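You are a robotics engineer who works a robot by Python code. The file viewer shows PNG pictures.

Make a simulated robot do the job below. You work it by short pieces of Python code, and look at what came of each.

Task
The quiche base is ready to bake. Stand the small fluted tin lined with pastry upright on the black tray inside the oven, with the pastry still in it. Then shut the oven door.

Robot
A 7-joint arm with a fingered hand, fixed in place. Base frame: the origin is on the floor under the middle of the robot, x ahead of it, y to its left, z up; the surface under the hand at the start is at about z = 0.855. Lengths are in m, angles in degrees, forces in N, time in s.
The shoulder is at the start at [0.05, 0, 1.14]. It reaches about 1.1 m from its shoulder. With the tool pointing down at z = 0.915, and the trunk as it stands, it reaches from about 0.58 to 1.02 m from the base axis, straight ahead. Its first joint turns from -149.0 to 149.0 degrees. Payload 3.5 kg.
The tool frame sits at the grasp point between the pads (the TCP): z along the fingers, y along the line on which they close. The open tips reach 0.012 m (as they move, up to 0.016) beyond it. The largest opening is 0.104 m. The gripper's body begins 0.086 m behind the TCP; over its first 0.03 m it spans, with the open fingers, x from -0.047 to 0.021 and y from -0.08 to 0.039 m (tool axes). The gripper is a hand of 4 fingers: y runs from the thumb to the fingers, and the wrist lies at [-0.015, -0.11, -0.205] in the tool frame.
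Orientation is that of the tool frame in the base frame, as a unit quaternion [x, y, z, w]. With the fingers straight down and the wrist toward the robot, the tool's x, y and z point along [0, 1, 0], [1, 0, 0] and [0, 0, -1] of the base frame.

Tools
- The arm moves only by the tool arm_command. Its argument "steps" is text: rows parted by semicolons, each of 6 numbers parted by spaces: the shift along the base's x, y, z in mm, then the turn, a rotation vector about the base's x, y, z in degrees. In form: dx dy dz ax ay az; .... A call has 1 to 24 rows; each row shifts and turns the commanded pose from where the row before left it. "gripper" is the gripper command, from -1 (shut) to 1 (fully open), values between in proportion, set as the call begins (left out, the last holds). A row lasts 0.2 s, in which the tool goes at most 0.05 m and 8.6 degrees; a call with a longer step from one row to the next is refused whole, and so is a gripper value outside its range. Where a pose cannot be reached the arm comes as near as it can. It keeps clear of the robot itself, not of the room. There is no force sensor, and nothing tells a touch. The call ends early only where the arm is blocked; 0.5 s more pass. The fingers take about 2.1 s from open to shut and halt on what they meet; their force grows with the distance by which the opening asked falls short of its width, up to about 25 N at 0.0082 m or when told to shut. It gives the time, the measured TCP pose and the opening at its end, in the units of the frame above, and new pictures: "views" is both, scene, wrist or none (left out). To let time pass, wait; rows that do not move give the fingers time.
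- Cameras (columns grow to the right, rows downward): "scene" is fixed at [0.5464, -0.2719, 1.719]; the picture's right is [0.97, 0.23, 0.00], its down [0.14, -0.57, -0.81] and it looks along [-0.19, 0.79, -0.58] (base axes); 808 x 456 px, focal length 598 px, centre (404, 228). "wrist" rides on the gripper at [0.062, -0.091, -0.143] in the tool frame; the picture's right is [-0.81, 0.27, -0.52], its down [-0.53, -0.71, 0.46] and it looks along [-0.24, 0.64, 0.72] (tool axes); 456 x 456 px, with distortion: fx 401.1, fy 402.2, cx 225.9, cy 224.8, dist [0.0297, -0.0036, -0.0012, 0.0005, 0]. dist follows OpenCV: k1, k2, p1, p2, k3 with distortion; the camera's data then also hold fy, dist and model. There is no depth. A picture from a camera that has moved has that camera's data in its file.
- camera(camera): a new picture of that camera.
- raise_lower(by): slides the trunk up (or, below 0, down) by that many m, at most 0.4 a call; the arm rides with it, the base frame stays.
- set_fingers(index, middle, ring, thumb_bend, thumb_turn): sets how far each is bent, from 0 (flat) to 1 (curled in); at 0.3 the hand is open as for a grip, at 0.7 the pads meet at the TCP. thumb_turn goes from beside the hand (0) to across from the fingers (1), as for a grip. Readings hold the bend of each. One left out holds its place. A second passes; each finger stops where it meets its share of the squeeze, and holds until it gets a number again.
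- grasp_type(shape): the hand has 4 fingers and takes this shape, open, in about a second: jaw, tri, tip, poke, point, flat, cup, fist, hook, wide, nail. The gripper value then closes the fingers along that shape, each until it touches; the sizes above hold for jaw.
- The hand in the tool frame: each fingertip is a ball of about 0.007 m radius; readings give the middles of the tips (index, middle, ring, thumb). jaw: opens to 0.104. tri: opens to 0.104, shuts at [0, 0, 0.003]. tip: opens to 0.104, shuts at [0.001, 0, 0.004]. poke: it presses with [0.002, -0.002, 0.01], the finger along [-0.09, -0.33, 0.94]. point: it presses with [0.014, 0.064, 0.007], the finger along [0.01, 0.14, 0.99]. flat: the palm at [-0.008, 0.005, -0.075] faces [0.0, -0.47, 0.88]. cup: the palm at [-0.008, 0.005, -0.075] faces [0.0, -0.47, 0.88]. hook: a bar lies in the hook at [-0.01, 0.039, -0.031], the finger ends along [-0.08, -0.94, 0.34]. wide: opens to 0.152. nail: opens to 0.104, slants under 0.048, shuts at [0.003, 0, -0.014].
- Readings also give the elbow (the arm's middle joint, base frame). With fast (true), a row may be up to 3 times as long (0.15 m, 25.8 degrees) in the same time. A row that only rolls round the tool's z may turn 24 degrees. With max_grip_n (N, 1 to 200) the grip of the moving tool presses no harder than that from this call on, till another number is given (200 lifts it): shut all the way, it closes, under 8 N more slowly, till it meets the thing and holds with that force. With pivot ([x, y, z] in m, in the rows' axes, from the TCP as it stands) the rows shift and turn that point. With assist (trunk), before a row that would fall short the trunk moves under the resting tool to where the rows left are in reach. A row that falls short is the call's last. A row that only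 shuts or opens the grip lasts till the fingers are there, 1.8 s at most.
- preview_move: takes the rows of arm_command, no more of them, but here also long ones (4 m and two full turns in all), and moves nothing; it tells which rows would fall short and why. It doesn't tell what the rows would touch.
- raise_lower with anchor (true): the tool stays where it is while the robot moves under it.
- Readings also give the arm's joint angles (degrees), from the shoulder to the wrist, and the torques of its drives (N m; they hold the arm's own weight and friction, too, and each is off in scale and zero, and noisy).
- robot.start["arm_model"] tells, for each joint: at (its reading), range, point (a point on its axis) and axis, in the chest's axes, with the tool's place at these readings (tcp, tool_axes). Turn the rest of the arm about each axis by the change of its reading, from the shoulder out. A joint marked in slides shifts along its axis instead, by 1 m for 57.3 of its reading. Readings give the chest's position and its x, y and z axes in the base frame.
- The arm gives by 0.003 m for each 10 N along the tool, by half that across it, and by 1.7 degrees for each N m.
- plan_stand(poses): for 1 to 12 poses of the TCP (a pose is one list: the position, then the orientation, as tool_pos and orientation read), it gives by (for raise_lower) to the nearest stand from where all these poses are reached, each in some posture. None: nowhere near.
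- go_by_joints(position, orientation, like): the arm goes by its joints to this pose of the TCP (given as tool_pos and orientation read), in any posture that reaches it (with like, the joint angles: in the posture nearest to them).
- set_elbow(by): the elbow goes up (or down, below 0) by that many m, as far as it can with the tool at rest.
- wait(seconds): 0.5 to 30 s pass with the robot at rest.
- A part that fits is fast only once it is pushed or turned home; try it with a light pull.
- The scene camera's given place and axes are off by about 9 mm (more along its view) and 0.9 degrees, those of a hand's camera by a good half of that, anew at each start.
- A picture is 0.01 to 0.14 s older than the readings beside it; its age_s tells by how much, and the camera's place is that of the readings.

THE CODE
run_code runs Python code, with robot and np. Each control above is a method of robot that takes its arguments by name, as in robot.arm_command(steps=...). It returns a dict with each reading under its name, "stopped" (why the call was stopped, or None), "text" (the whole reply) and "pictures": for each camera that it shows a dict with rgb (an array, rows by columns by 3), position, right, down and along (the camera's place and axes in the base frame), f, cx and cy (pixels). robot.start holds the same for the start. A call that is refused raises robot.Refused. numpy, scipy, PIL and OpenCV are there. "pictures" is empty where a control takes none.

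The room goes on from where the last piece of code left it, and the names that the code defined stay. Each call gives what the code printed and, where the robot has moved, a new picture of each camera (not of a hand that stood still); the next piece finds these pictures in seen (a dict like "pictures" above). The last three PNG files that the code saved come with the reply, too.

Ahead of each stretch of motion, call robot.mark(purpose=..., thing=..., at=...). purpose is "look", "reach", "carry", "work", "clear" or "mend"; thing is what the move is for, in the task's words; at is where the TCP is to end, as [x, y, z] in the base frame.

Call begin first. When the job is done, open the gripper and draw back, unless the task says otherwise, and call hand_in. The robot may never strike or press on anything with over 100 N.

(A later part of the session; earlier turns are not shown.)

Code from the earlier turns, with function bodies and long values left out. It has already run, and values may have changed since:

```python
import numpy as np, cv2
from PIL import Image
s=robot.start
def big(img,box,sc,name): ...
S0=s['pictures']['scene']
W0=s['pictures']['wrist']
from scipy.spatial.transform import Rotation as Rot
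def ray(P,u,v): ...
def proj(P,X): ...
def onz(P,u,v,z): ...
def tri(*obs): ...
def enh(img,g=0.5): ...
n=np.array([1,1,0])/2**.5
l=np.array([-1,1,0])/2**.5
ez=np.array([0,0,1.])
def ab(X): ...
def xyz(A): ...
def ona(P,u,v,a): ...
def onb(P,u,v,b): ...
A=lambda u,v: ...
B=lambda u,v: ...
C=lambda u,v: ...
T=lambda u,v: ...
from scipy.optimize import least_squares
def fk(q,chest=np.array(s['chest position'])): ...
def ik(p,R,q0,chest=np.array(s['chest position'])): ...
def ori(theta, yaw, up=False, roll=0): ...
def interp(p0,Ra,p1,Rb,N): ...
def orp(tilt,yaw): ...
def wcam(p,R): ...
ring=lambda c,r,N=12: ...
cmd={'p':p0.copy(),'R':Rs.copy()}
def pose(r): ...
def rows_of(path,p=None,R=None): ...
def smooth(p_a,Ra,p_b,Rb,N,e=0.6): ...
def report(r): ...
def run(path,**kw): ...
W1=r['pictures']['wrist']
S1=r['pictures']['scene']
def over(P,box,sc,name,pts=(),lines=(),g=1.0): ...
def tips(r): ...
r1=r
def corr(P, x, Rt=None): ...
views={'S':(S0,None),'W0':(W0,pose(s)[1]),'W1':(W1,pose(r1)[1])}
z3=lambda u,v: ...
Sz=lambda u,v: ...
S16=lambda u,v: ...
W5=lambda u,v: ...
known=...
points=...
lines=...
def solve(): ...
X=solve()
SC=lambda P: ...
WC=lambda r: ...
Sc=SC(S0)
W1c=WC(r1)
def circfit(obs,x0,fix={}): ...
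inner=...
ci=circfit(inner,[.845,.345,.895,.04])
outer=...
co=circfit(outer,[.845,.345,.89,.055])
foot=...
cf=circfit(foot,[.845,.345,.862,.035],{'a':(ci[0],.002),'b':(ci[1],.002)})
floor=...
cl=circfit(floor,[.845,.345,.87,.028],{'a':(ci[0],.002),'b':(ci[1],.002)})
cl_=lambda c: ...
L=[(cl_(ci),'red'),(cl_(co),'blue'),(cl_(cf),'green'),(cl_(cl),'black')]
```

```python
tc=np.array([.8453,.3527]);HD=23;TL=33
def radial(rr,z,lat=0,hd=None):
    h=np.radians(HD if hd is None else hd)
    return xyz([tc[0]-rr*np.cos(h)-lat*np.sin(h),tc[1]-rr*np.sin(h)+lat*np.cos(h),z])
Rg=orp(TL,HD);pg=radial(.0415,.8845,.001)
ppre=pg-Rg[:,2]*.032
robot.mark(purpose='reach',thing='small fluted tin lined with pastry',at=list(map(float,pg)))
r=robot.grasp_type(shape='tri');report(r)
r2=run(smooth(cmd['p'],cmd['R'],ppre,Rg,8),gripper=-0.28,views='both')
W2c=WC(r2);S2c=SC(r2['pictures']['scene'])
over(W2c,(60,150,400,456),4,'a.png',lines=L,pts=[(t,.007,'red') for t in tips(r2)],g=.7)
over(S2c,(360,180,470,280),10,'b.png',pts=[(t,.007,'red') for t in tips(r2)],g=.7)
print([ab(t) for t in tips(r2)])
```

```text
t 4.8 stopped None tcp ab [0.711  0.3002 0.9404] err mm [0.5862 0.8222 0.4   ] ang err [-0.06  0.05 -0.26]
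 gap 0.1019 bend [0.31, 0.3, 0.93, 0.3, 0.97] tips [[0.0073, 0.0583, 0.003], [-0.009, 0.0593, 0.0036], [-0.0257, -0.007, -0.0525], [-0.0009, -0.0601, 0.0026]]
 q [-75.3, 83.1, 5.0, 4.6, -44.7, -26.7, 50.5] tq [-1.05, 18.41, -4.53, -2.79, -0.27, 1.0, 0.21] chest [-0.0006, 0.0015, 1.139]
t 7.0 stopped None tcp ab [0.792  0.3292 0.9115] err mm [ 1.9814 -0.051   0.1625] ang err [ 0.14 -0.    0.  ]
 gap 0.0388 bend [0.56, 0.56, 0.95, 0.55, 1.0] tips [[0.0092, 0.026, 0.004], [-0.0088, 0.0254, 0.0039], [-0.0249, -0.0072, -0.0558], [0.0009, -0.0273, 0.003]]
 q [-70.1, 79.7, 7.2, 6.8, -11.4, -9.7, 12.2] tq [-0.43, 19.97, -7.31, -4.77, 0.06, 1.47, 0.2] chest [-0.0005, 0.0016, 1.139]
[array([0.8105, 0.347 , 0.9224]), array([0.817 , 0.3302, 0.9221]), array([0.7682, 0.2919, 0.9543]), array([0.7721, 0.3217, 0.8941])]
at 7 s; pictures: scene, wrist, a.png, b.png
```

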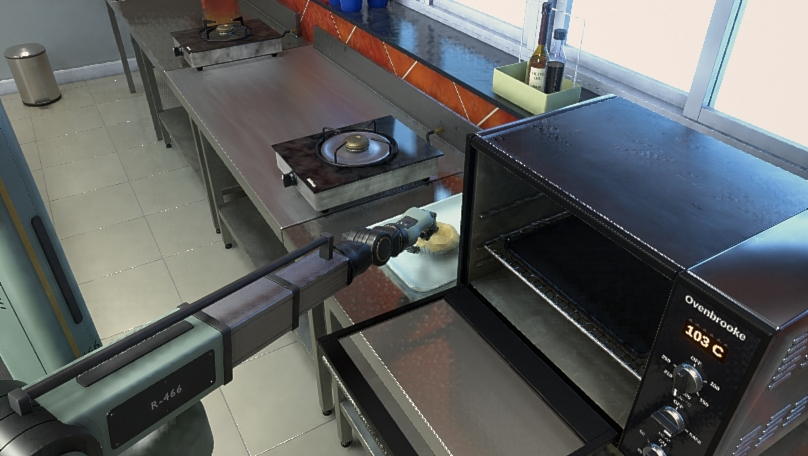

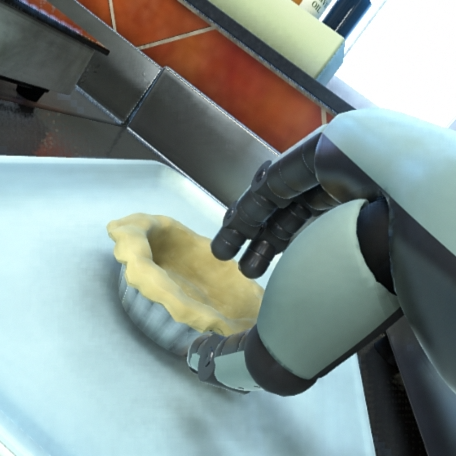

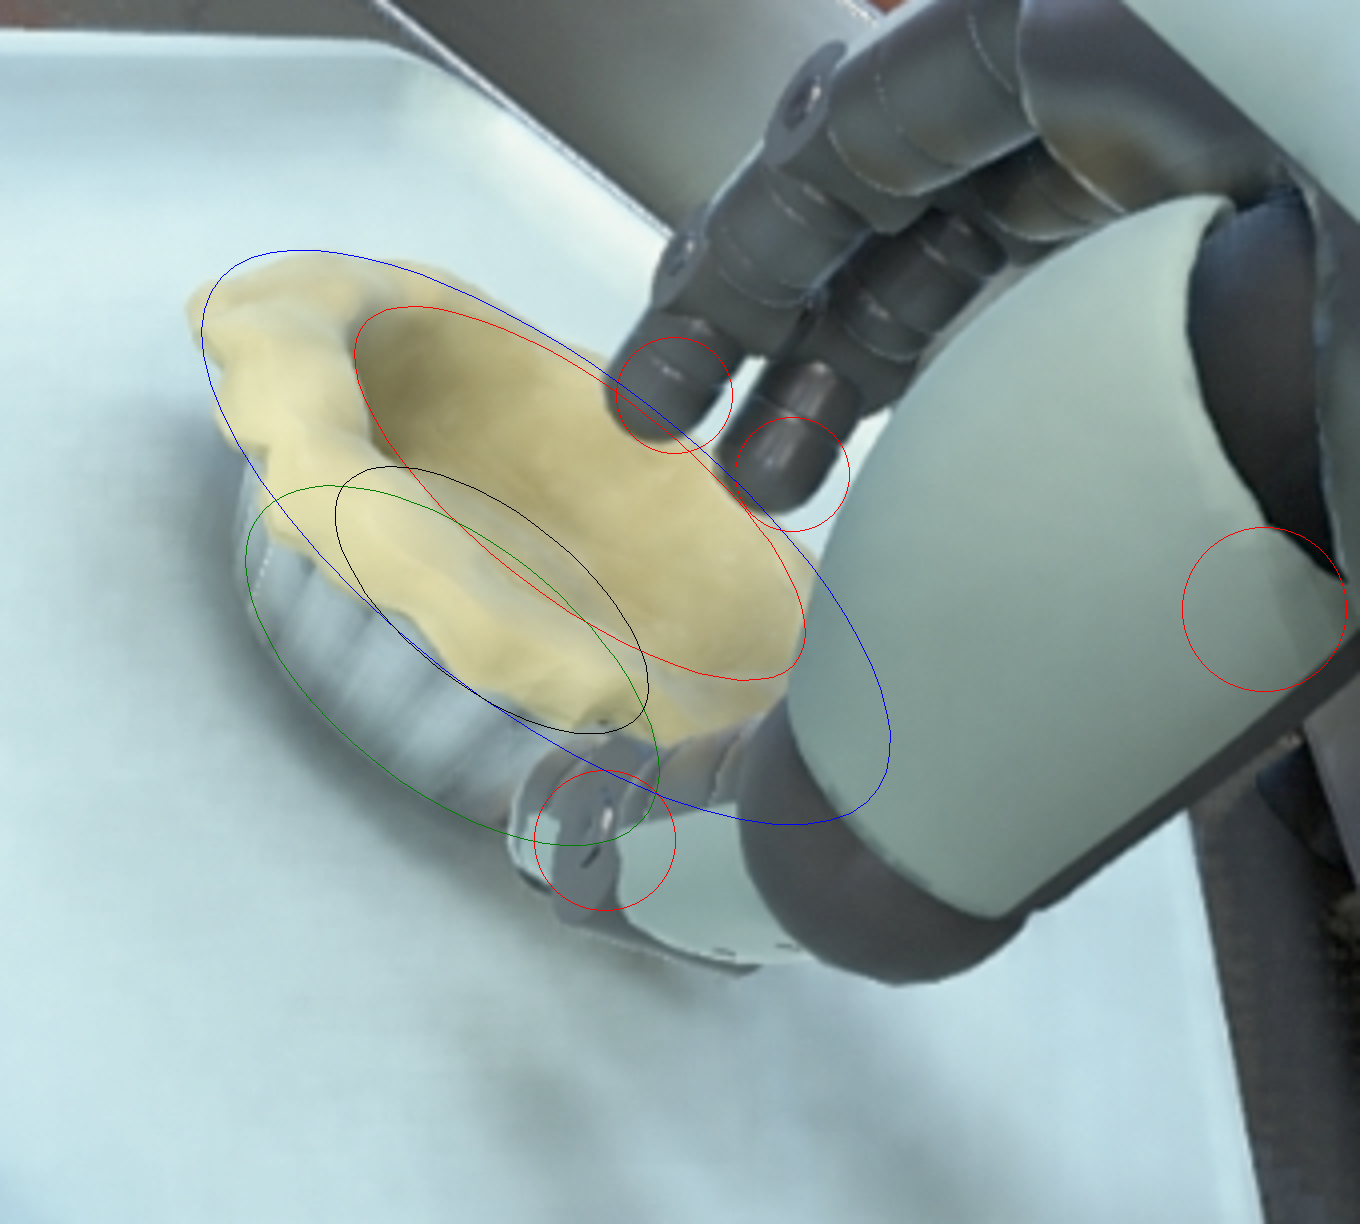

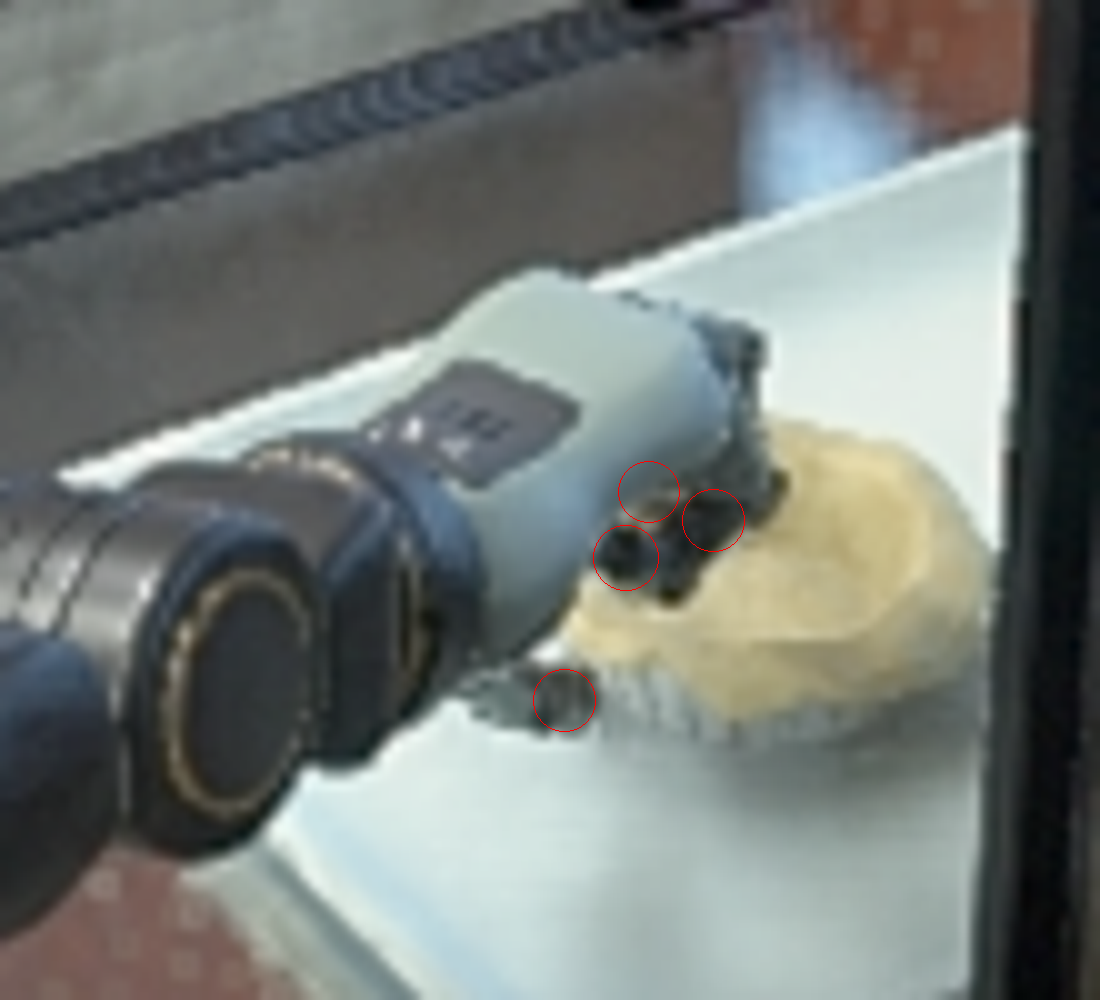

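```python
W4=lambda u,v:(60+u/4,150+v/4)
for a_,b_ in [((625,560),(578,727)),((530,530),(465,690)),((480,480),(410,617))]:
    Xp,e=tri((W1c,*W5(*a_)),(W2c,*W4(*b_)));d=ab(Xp)[:2]-tc;print(ab(Xp),e,np.hypot(*d),np.degrees(np.arctan2(-d[1],-d[0])))
r3=run(smooth(cmd['p'],cmd['R'],pg,Rg,4),gripper=-0.37,views='both')
W3c=WC(r3);S3c=SC(r3['pictures']['scene'])
over(W3c,(80,180,360,420),5,'a.png',lines=L,pts=[(t,.007,'red') for t in tips(r3)],g=.8)
over(S3c,(380,190,470,280),10,'b.png',pts=[(t,.007,'red') for t in tips(r3)],g=.7)
def rz(X): d=ab(X)[:2]-tc; return round(float(np.hypot(*d)),4),round(float(X[2]),4),round(float(np.degrees(np.arctan2(-d[1],-d[0]))))
print([rz(t) for t in tips(r3)])
```

```text
[0.7666 0.3305 0.9049] [0.0004, 0.0004] 0.08180503135145098 15.714904670323664
[0.7686 0.3415 0.8991] [0.0007, 0.0007] 0.07749816293114005 8.291595147982742
[0.7632 0.3494 0.904 ] [0.0005, 0.0005] 0.08221074737668499 2.288317622152209
t 8.2 stopped None tcp ab [0.8077 0.3367 0.8834] err mm [ 1.1526  0.1896 -1.1   ] ang err [ 0.14 -0.    0.  ]
 gap 0.0324 bend [0.57, 0.57, 0.95, 0.57, 1.0] tips [[0.008, 0.0225, 0.0038], [-0.009, 0.0233, 0.0043], [-0.0256, -0.0072, -0.055], [-0.0004, -0.024, 0.0028]]
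 q [-70.1, 77.6, 7.8, 7.4, -14.3, -7.7, 15.1] tq [-1.24, 20.63, -8.42, -5.68, 0.08, 1.54, 0.34] chest [-0.0005, 0.0017, 1.139]
[(0.0215, 0.8925, 1), (0.0211, 0.8925, 48), (0.0811, 0.9255, 41), (0.0595, 0.8679, 23)]
at 8 s; pictures: scene, wrist, a.png, b.png
```

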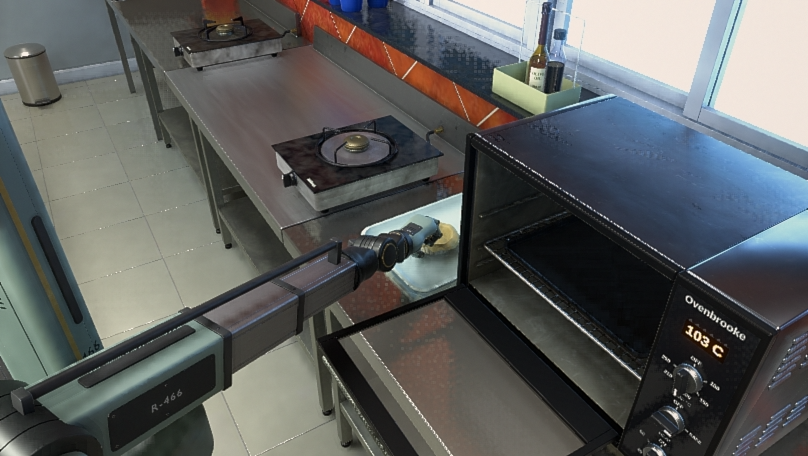

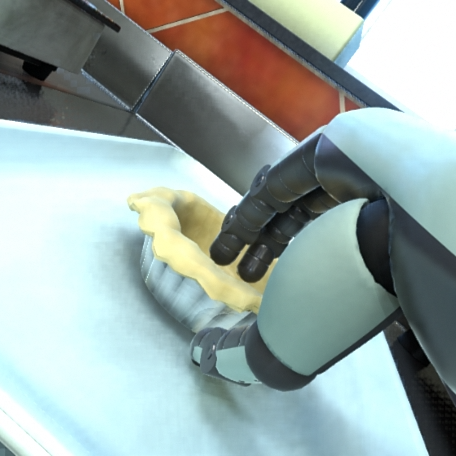

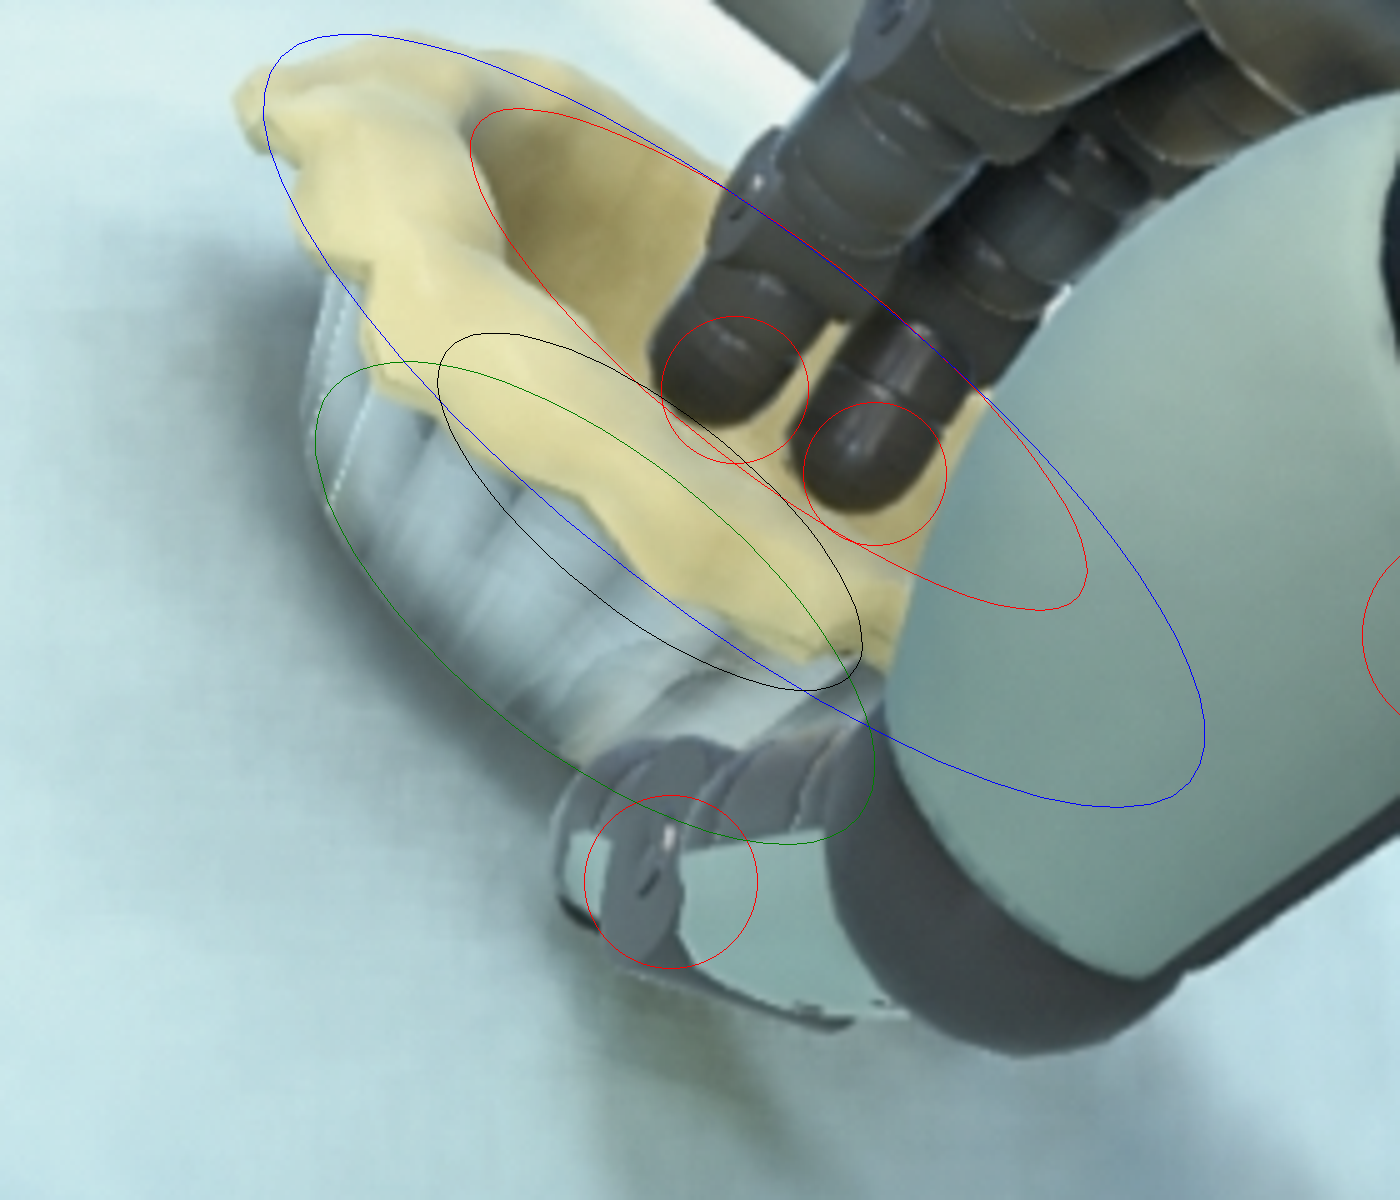

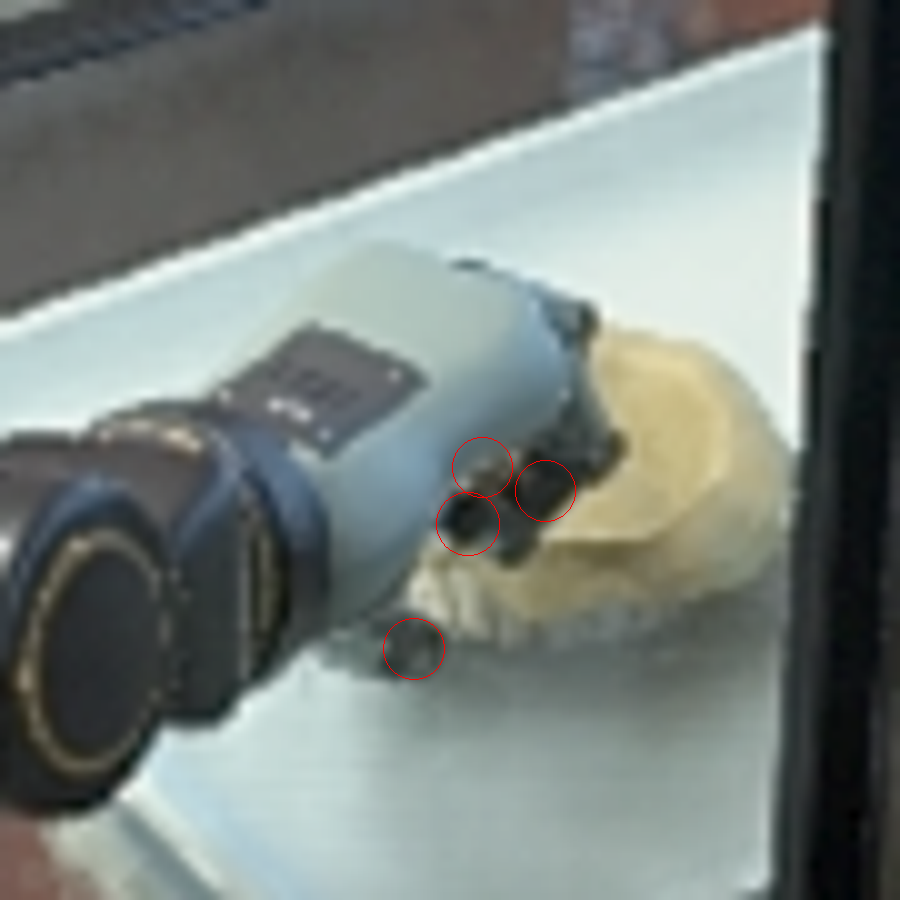

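```python
r4=run([(cmd['p'],cmd['R'])],gripper=-1,max_grip_n=12,views='both')
W4c=WC(r4);S4c=SC(r4['pictures']['scene'])
over(W4c,(80,180,360,420),5,'a.png',lines=L,pts=[(t,.007,'red') for t in tips(r4)],g=.8)
over(S4c,(380,190,470,280),10,'b.png',pts=[(t,.007,'red') for t in tips(r4)],g=.7)
print([rz(t) for t in tips(r4)]);print(r4['text'])
```

```text
t 10.0 stopped None tcp ab [0.8073 0.3367 0.8835] err mm [ 0.9526 -0.1104 -1.    ] ang err [0.16 0.1  0.04]
 gap 0.0007 bend [0.7, 0.71, 0.96, 0.65, 1.0] tips [[0.0087, 0.0028, 0.0041], [-0.0094, 0.0034, 0.0044], [-0.0249, -0.0068, -0.0573], [0.0005, -0.0161, 0.0029]]
 q [-70.1, 77.6, 7.8, 7.4, -14.2, -7.8, 15.0] tq [-0.79, 19.99, -7.61, -4.81, 0.04, 1.51, 0.18] chest [-0.0005, 0.0016, 1.1389]
[(0.0377, 0.8816, 10), (0.0372, 0.8816, 38), (0.0821, 0.9277, 41), (0.0532, 0.8723, 22)]
time_s: 10.0
tool_pos: [0.3328, 0.8089, 0.8835]
orientation: [0.183, 0.941, 0.28, 0.053]
finger_gap: 0.0007
shape: tri
bend: [0.7, 0.71, 0.96, 0.65, 1.0]
fingertips: [[0.0087, 0.0028, 0.0041], [-0.0094, 0.0034, 0.0044], [-0.0249, -0.0068, -0.0573], [0.0005, -0.0161, 0.0029]]
joint angles: [-70.1, 77.6, 7.8, 7.4, -14.2, -7.8, 15.0]
joint torques: [-0.79, 19.99, -7.61, -4.81, 0.04, 1.51, 0.18]
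elbow: [0.236, 0.5226, 1.0204]
joints allow a turn about the tool's z of: [0.0, 0.0]
trunk travel left (down, up): [-0.625, 0.085]
chest position: [-0.0005, 0.0016, 1.1389]
chest axes: [[1.0, 0.0, 0.0008], [0.0, 1.0, -0.0013], [-0.0008, 0.0013, 1.0]]
at 10 s; pictures: scene, wrist, a.png, b.png
```

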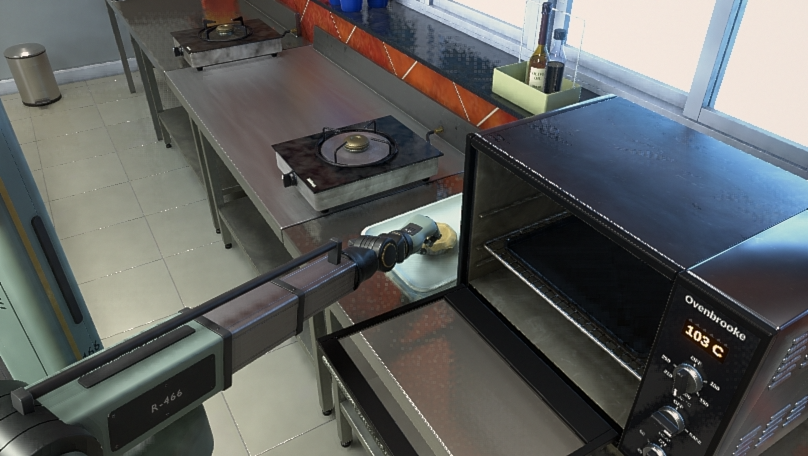

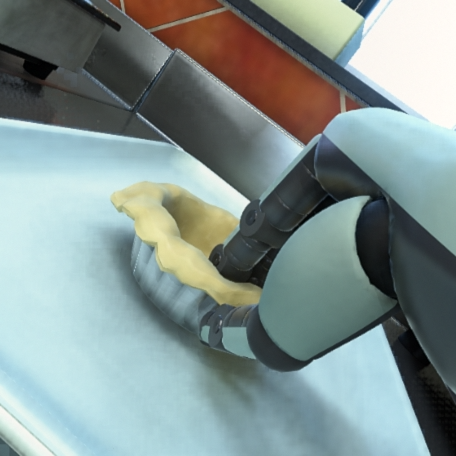

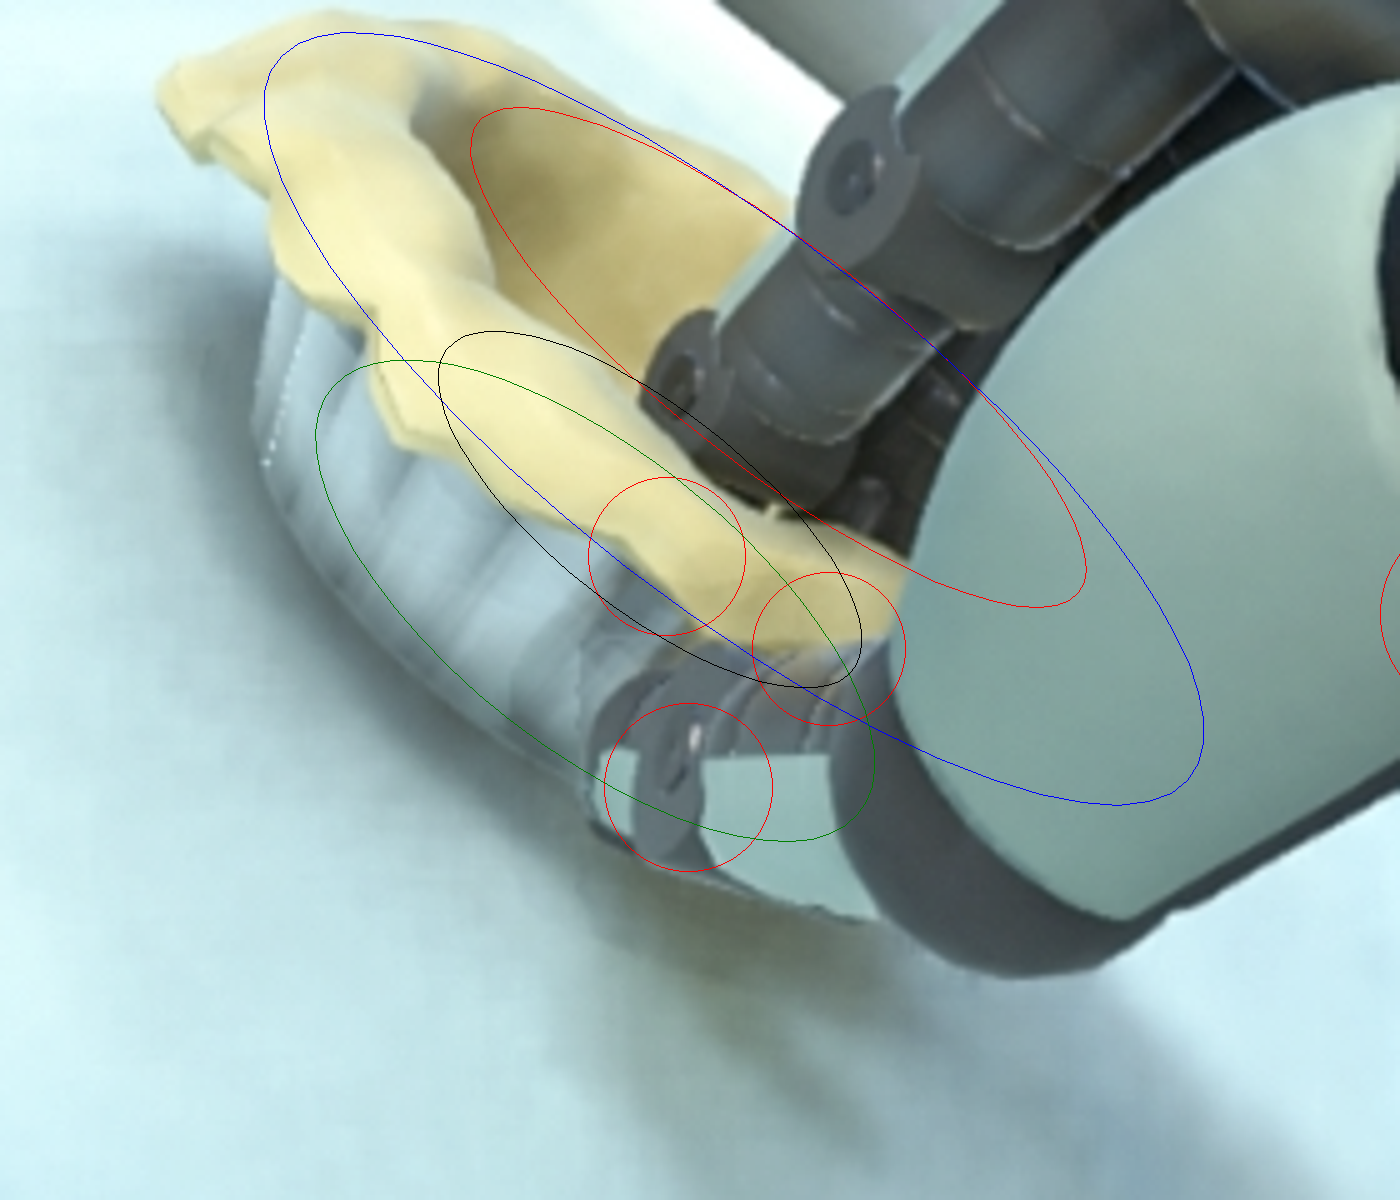

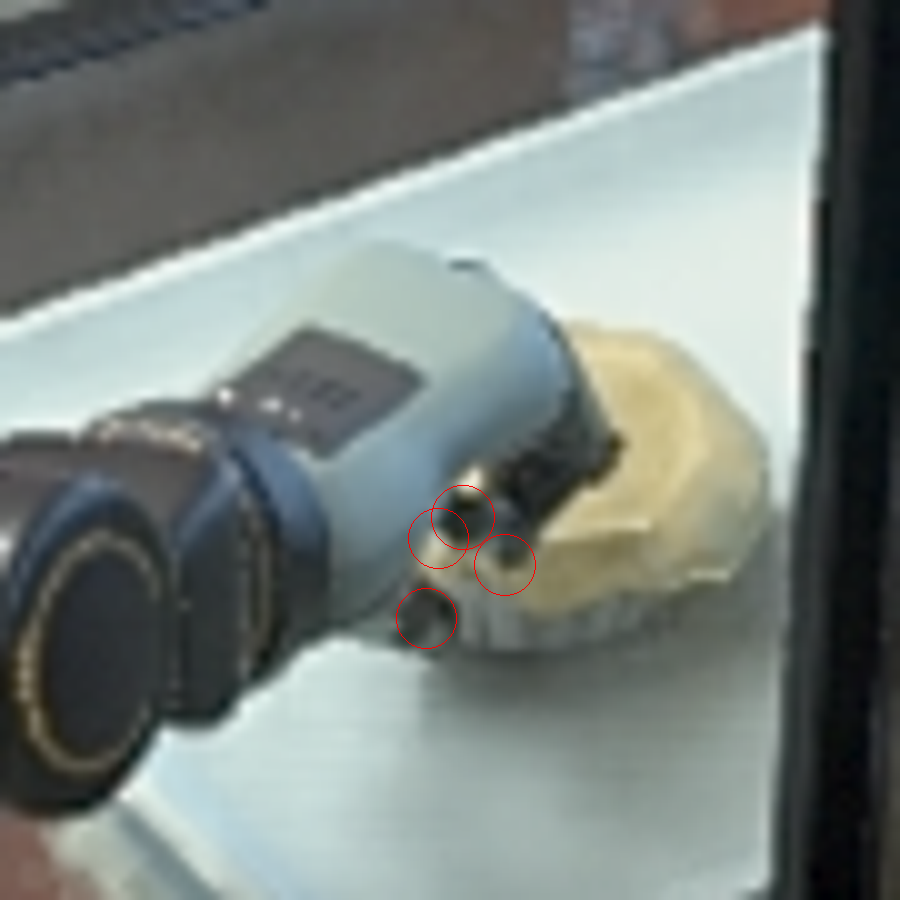

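```python
robot.mark(purpose='carry',thing='small fluted tin lined with pastry',at=list(map(float,xyz([.90,-.055,1.035]))))
pa=cmd['p'].copy()
path=[(pa+xyz([-da,-da*.3,dz]),Rg) for da,dz in[(0,.004),(.001,.013),(.004,.026),(.010,.040),(.017,.051),(.02,.055)]]
r5=run(path,views='both')
W5c=WC(r5);S5c=SC(r5['pictures']['scene'])
over(W5c,(80,160,360,400),5,'a.png',pts=[(t,.007,'red') for t in tips(r5)],g=.8)
over(S5c,(370,170,470,280),10,'b.png',pts=[(t,.007,'red') for t in tips(r5)],g=.7)
```

```text
t 12.0 stopped None tcp ab [0.7866 0.3297 0.9388] err mm [ 1.1521 -1.3256 -0.7   ] ang err [0.05 0.09 0.14]
 gap 0.0001 bend [0.71, 0.71, 1.0, 0.66, 1.0] tips [[0.0088, -0.0005, 0.003], [-0.0097, 0.003, 0.0039], [-0.0247, -0.0039, -0.0663], [0.0001, -0.0141, 0.0023]]
 q [-70.4, 82.1, 6.9, 6.5, -10.2, -12.2, 11.0] tq [-0.93, 20.88, -5.4, -3.46, 0.1, 1.68, 0.21] chest [-0.0005, 0.0017, 1.1389]
at 13 s; pictures: scene, wrist, a.png, b.png
```

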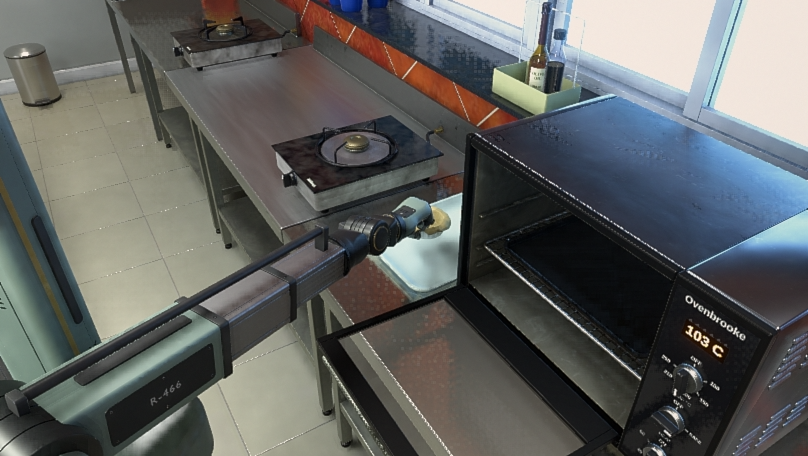

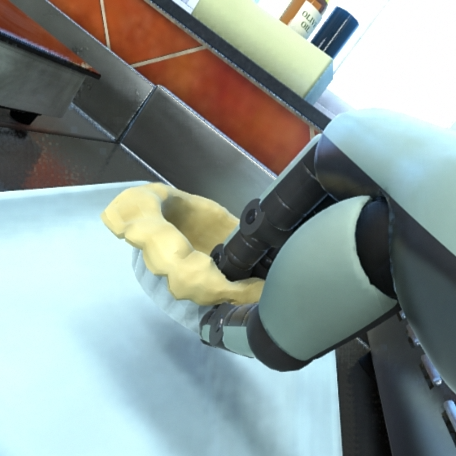

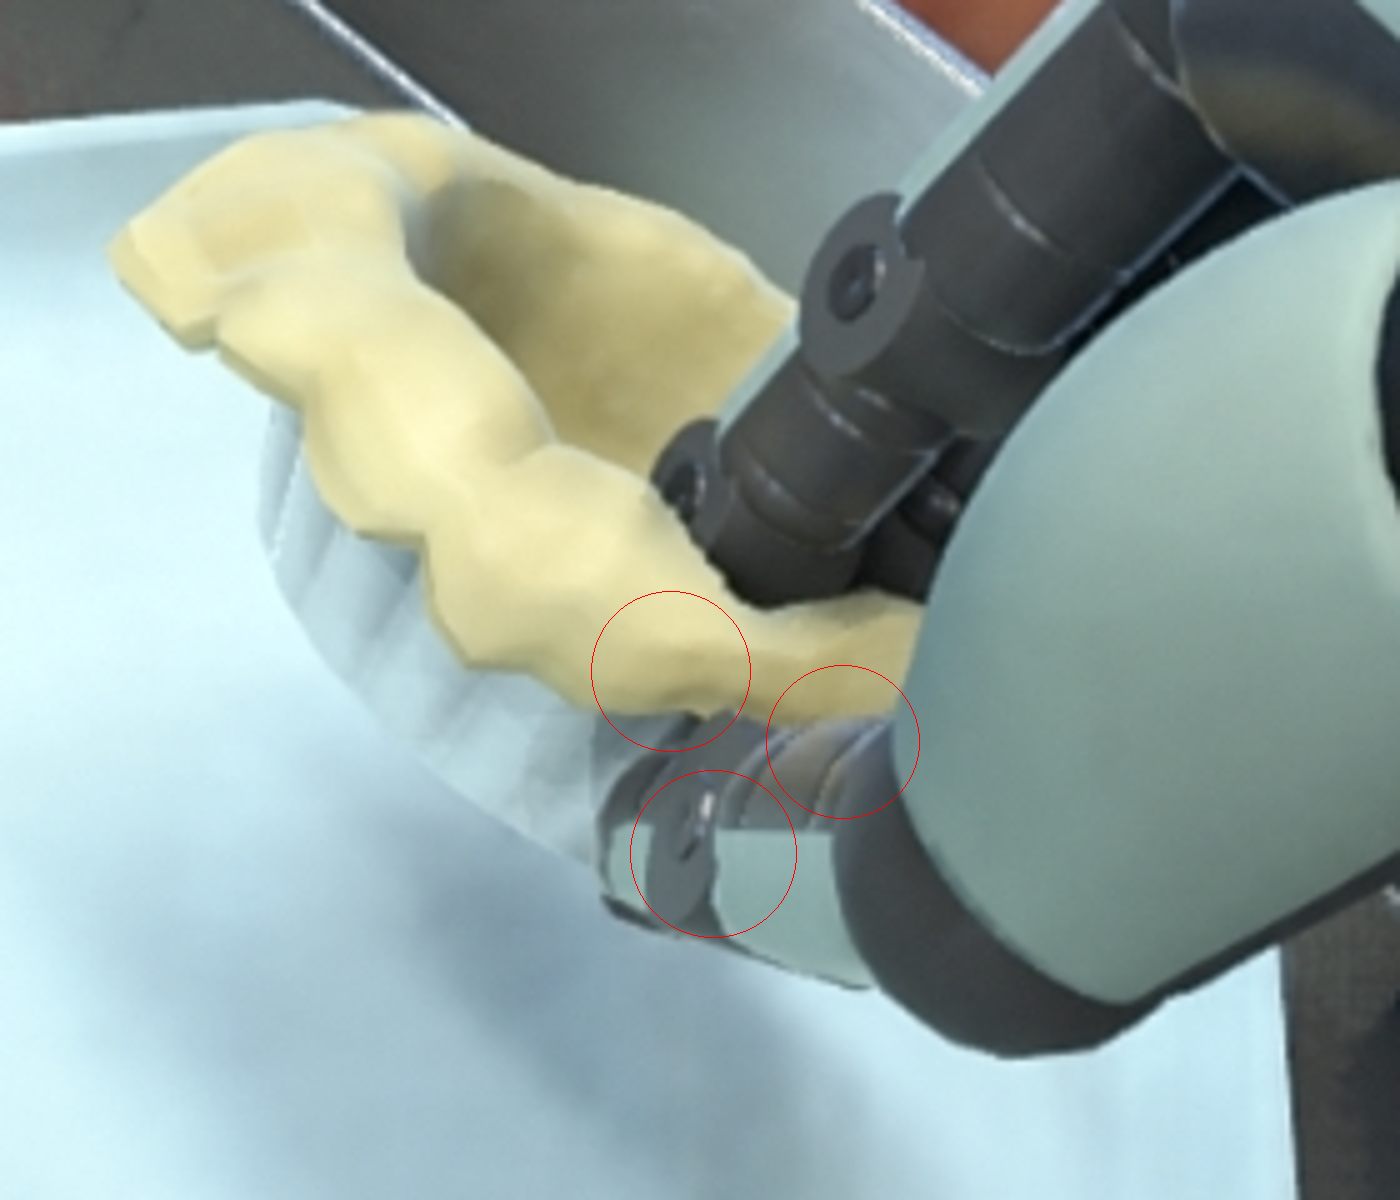

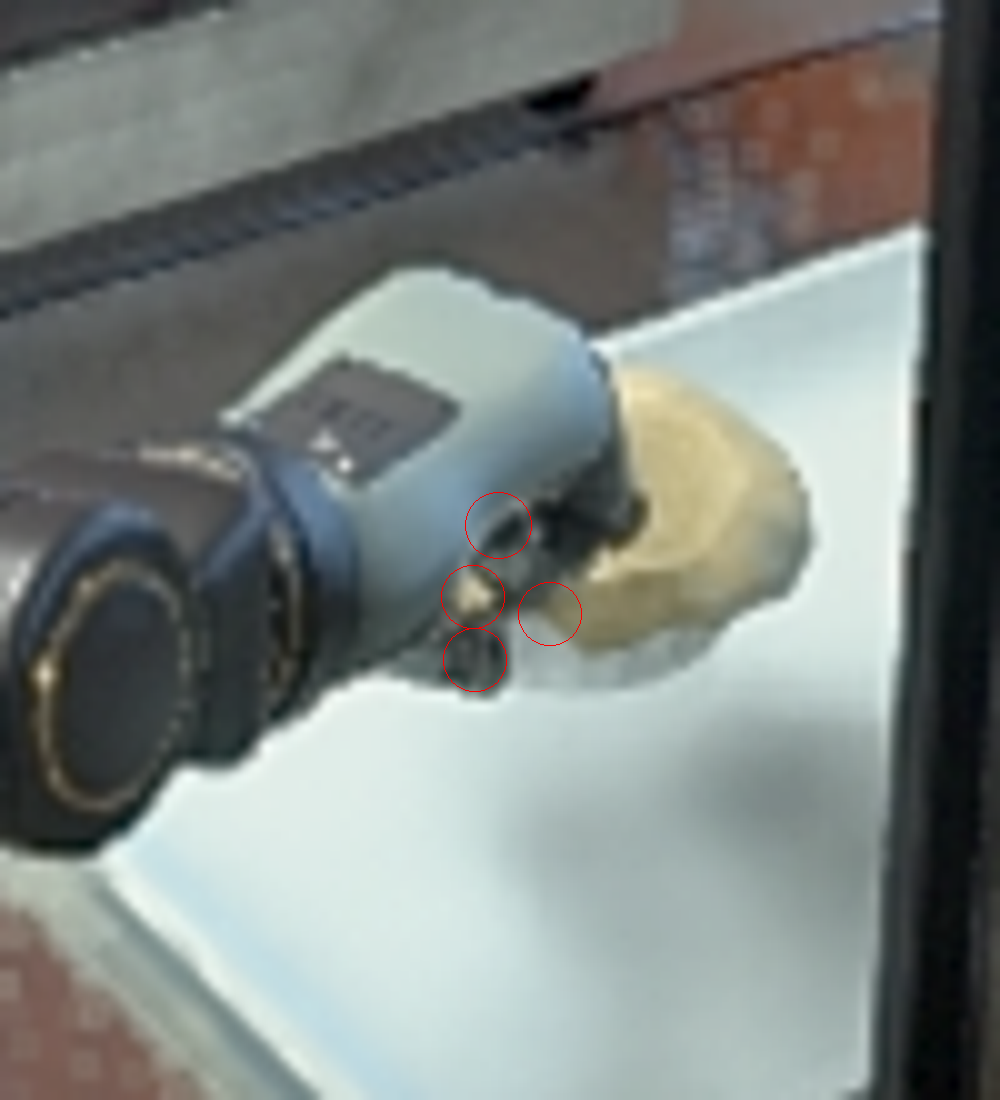

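```python
rc=robot.camera(camera='wrist');print(rc['text'])
ims=[r3['pictures']['wrist']['rgb'],r4['pictures']['wrist']['rgb'],r5['pictures']['wrist']['rgb'],seen['wrist']['rgb'],rc['pictures']['wrist']['rgb'],r2['pictures']['wrist']['rgb']]
cr=[cv2.resize(i[165:355,90:290],None,fx=3,fy=3,interpolation=cv2.INTER_CUBIC) for i in ims]
Image.fromarray(np.vstack([np.hstack(cr[:3]),np.hstack(cr[3:])])).save('a.png')
```

```text
taken
at 14 s; pictures: a.png
```

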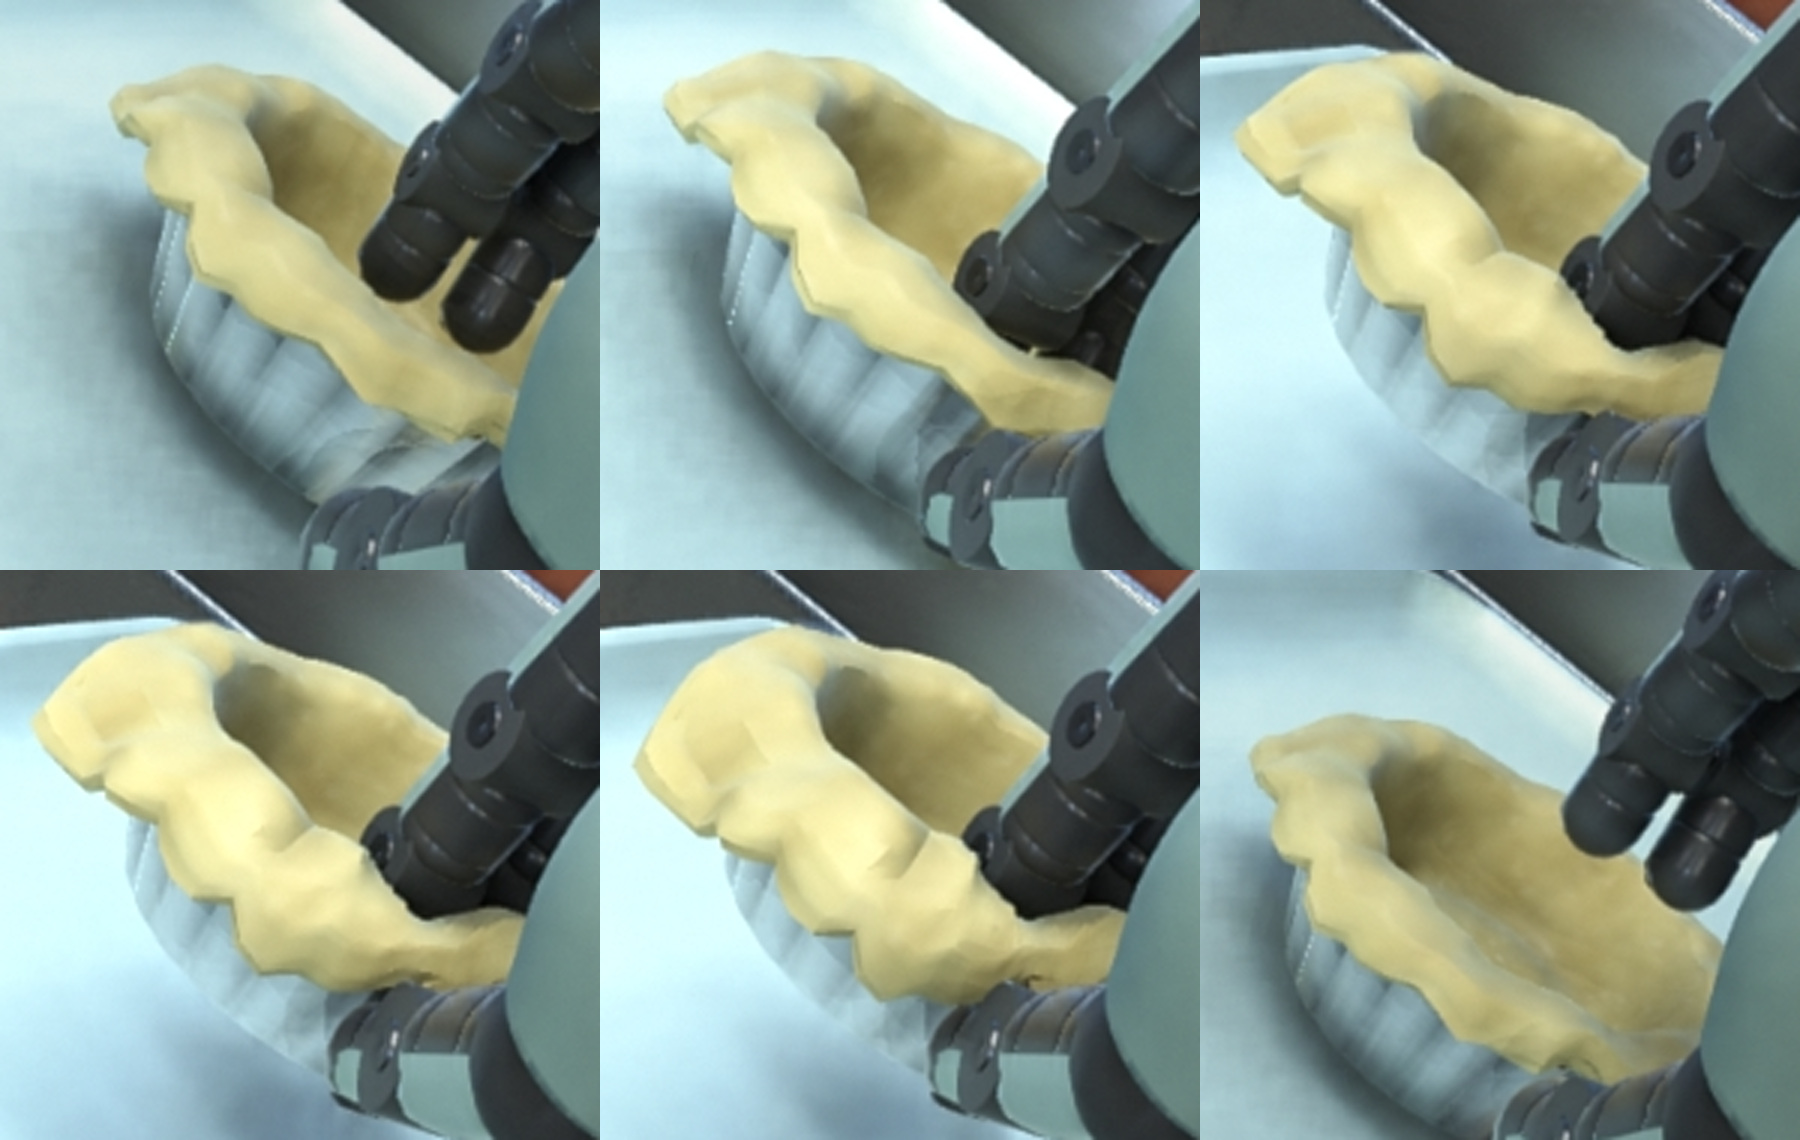

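```python
from scipy.interpolate import CubicSpline
def spline_path(wp,steps,Rf):
    wp=np.array(wp);d=np.r_[0,np.cumsum(np.linalg.norm(np.diff(wp[:,:3],axis=0),axis=1))]
    cs=CubicSpline(d,wp,bc_type='natural');t=np.linspace(0,d[-1],600);Q=cs(t)
    sl=np.r_[0,np.cumsum(np.linalg.norm(np.diff(Q[:,:3],axis=0),axis=1))]
    u=np.cumsum(steps)/np.sum(steps)*sl[-1];Q=cs(np.interp(u,sl,t))
    return [(xyz(q_[:3]),Rf(*q_[3:])) for q_ in Q],Q
a0=ab(cmd['p'])
wp=[[*a0,33,23],[.70,.285,.99,34,23],[.645,.17,1.04,35,18],[.655,.05,1.062,35,9],[.72,-.037,1.065,35,2],[.80,-.055,1.064,35,0],[.872,-.055,1.061,35,0],[.897,-.055,1.048,34,0],[.902,-.055,1.034,33,0]]
path,Q=spline_path(wp,[15,30,41,46,46,46,46,46,46,46,46,46,44,40,34,26,18,11,6],orp)
cen=Q[:,:2]+.036*np.stack([np.cos(np.radians(Q[:,4])),np.sin(np.radians(Q[:,4]))],1)
clr=min(np.linalg.norm(cen-[.785,.19],axis=1).min(),np.linalg.norm(cen-[.79,.15],axis=1).min())-.07
mx=np.linalg.norm(np.diff(np.vstack([a0,Q[:,:3]]),axis=0),axis=1).max()
print('clear',clr,'maxstep',mx)
assert clr>.02 and mx<.05
r6=run(path,max_grip_n=7,views='wrist')
if r6['stopped'] is None and np.linalg.norm(pose(r6)[0]-cmd['p'])<.008:
    robot.mark(purpose='clear',thing='small fluted tin lined with pastry',at=list(map(float,xyz([.70,-.055,1.09]))))
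    r7=run([(cmd['p']+xyz([-.0005,0,.0005]),cmd['R']),(cmd['p']+xyz([-.001,0,.001]),cmd['R']),(cmd['p']+xyz([-.002,0,.0015]),cmd['R'])],gripper=-0.33,views='both')
    big(enh(r7['pictures']['wrist']['rgb'],.7),(60,140,360,420),4,'b.png')
    big(enh(r7['pictures']['scene']['rgb'],.6),(480,190,680,370),6,'c.png')
big(enh(r6['pictures']['wrist']['rgb'],.7),(60,140,360,420),4,'a.png')
```

```text
clear 0.032367115203938326 maxstep 0.046284201644016296
t 18.3 stopped None tcp ab [ 0.9016 -0.0554  1.0349] err mm [-0.0012 -0.5194  0.9   ] ang err [ 0.24  0.33 -0.26]
 gap 0.0001 bend [0.7, 0.71, 1.0, 0.66, 1.0] tips [[0.0077, 0.0012, 0.0036], [-0.0097, 0.003, 0.0039], [-0.0247, -0.0039, -0.0663], [0.0006, -0.0149, 0.0028]]
 q [-41.8, 90.7, 7.7, 7.4, 8.4, -20.9, -8.4] tq [-1.78, 21.01, 0.99, 0.66, 0.21, 1.43, 0.39] chest [0.0002, 0.0015, 1.1389]
t 20.5 stopped None tcp ab [ 0.9011 -0.0568  1.0358] err mm [ 2.013  -0.5052  0.3   ] ang err [ 0.2   0.23 -0.29]
 gap 0.0344 bend [0.57, 0.57, 0.95, 0.57, 1.0] tips [[0.009, 0.0241, 0.0037], [-0.009, 0.0239, 0.004], [-0.0243, -0.0075, -0.0549], [0.0, -0.0254, 0.0029]]
 q [-41.8, 90.8, 7.7, 7.3, 8.4, -21.0, -8.5] tq [-0.82, 21.42, 1.62, 1.35, 0.19, 1.42, 0.2] chest [0.0001, 0.0014, 1.1389]
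at 21 s; pictures: scene, wrist, b.png, c.png, a.png
```

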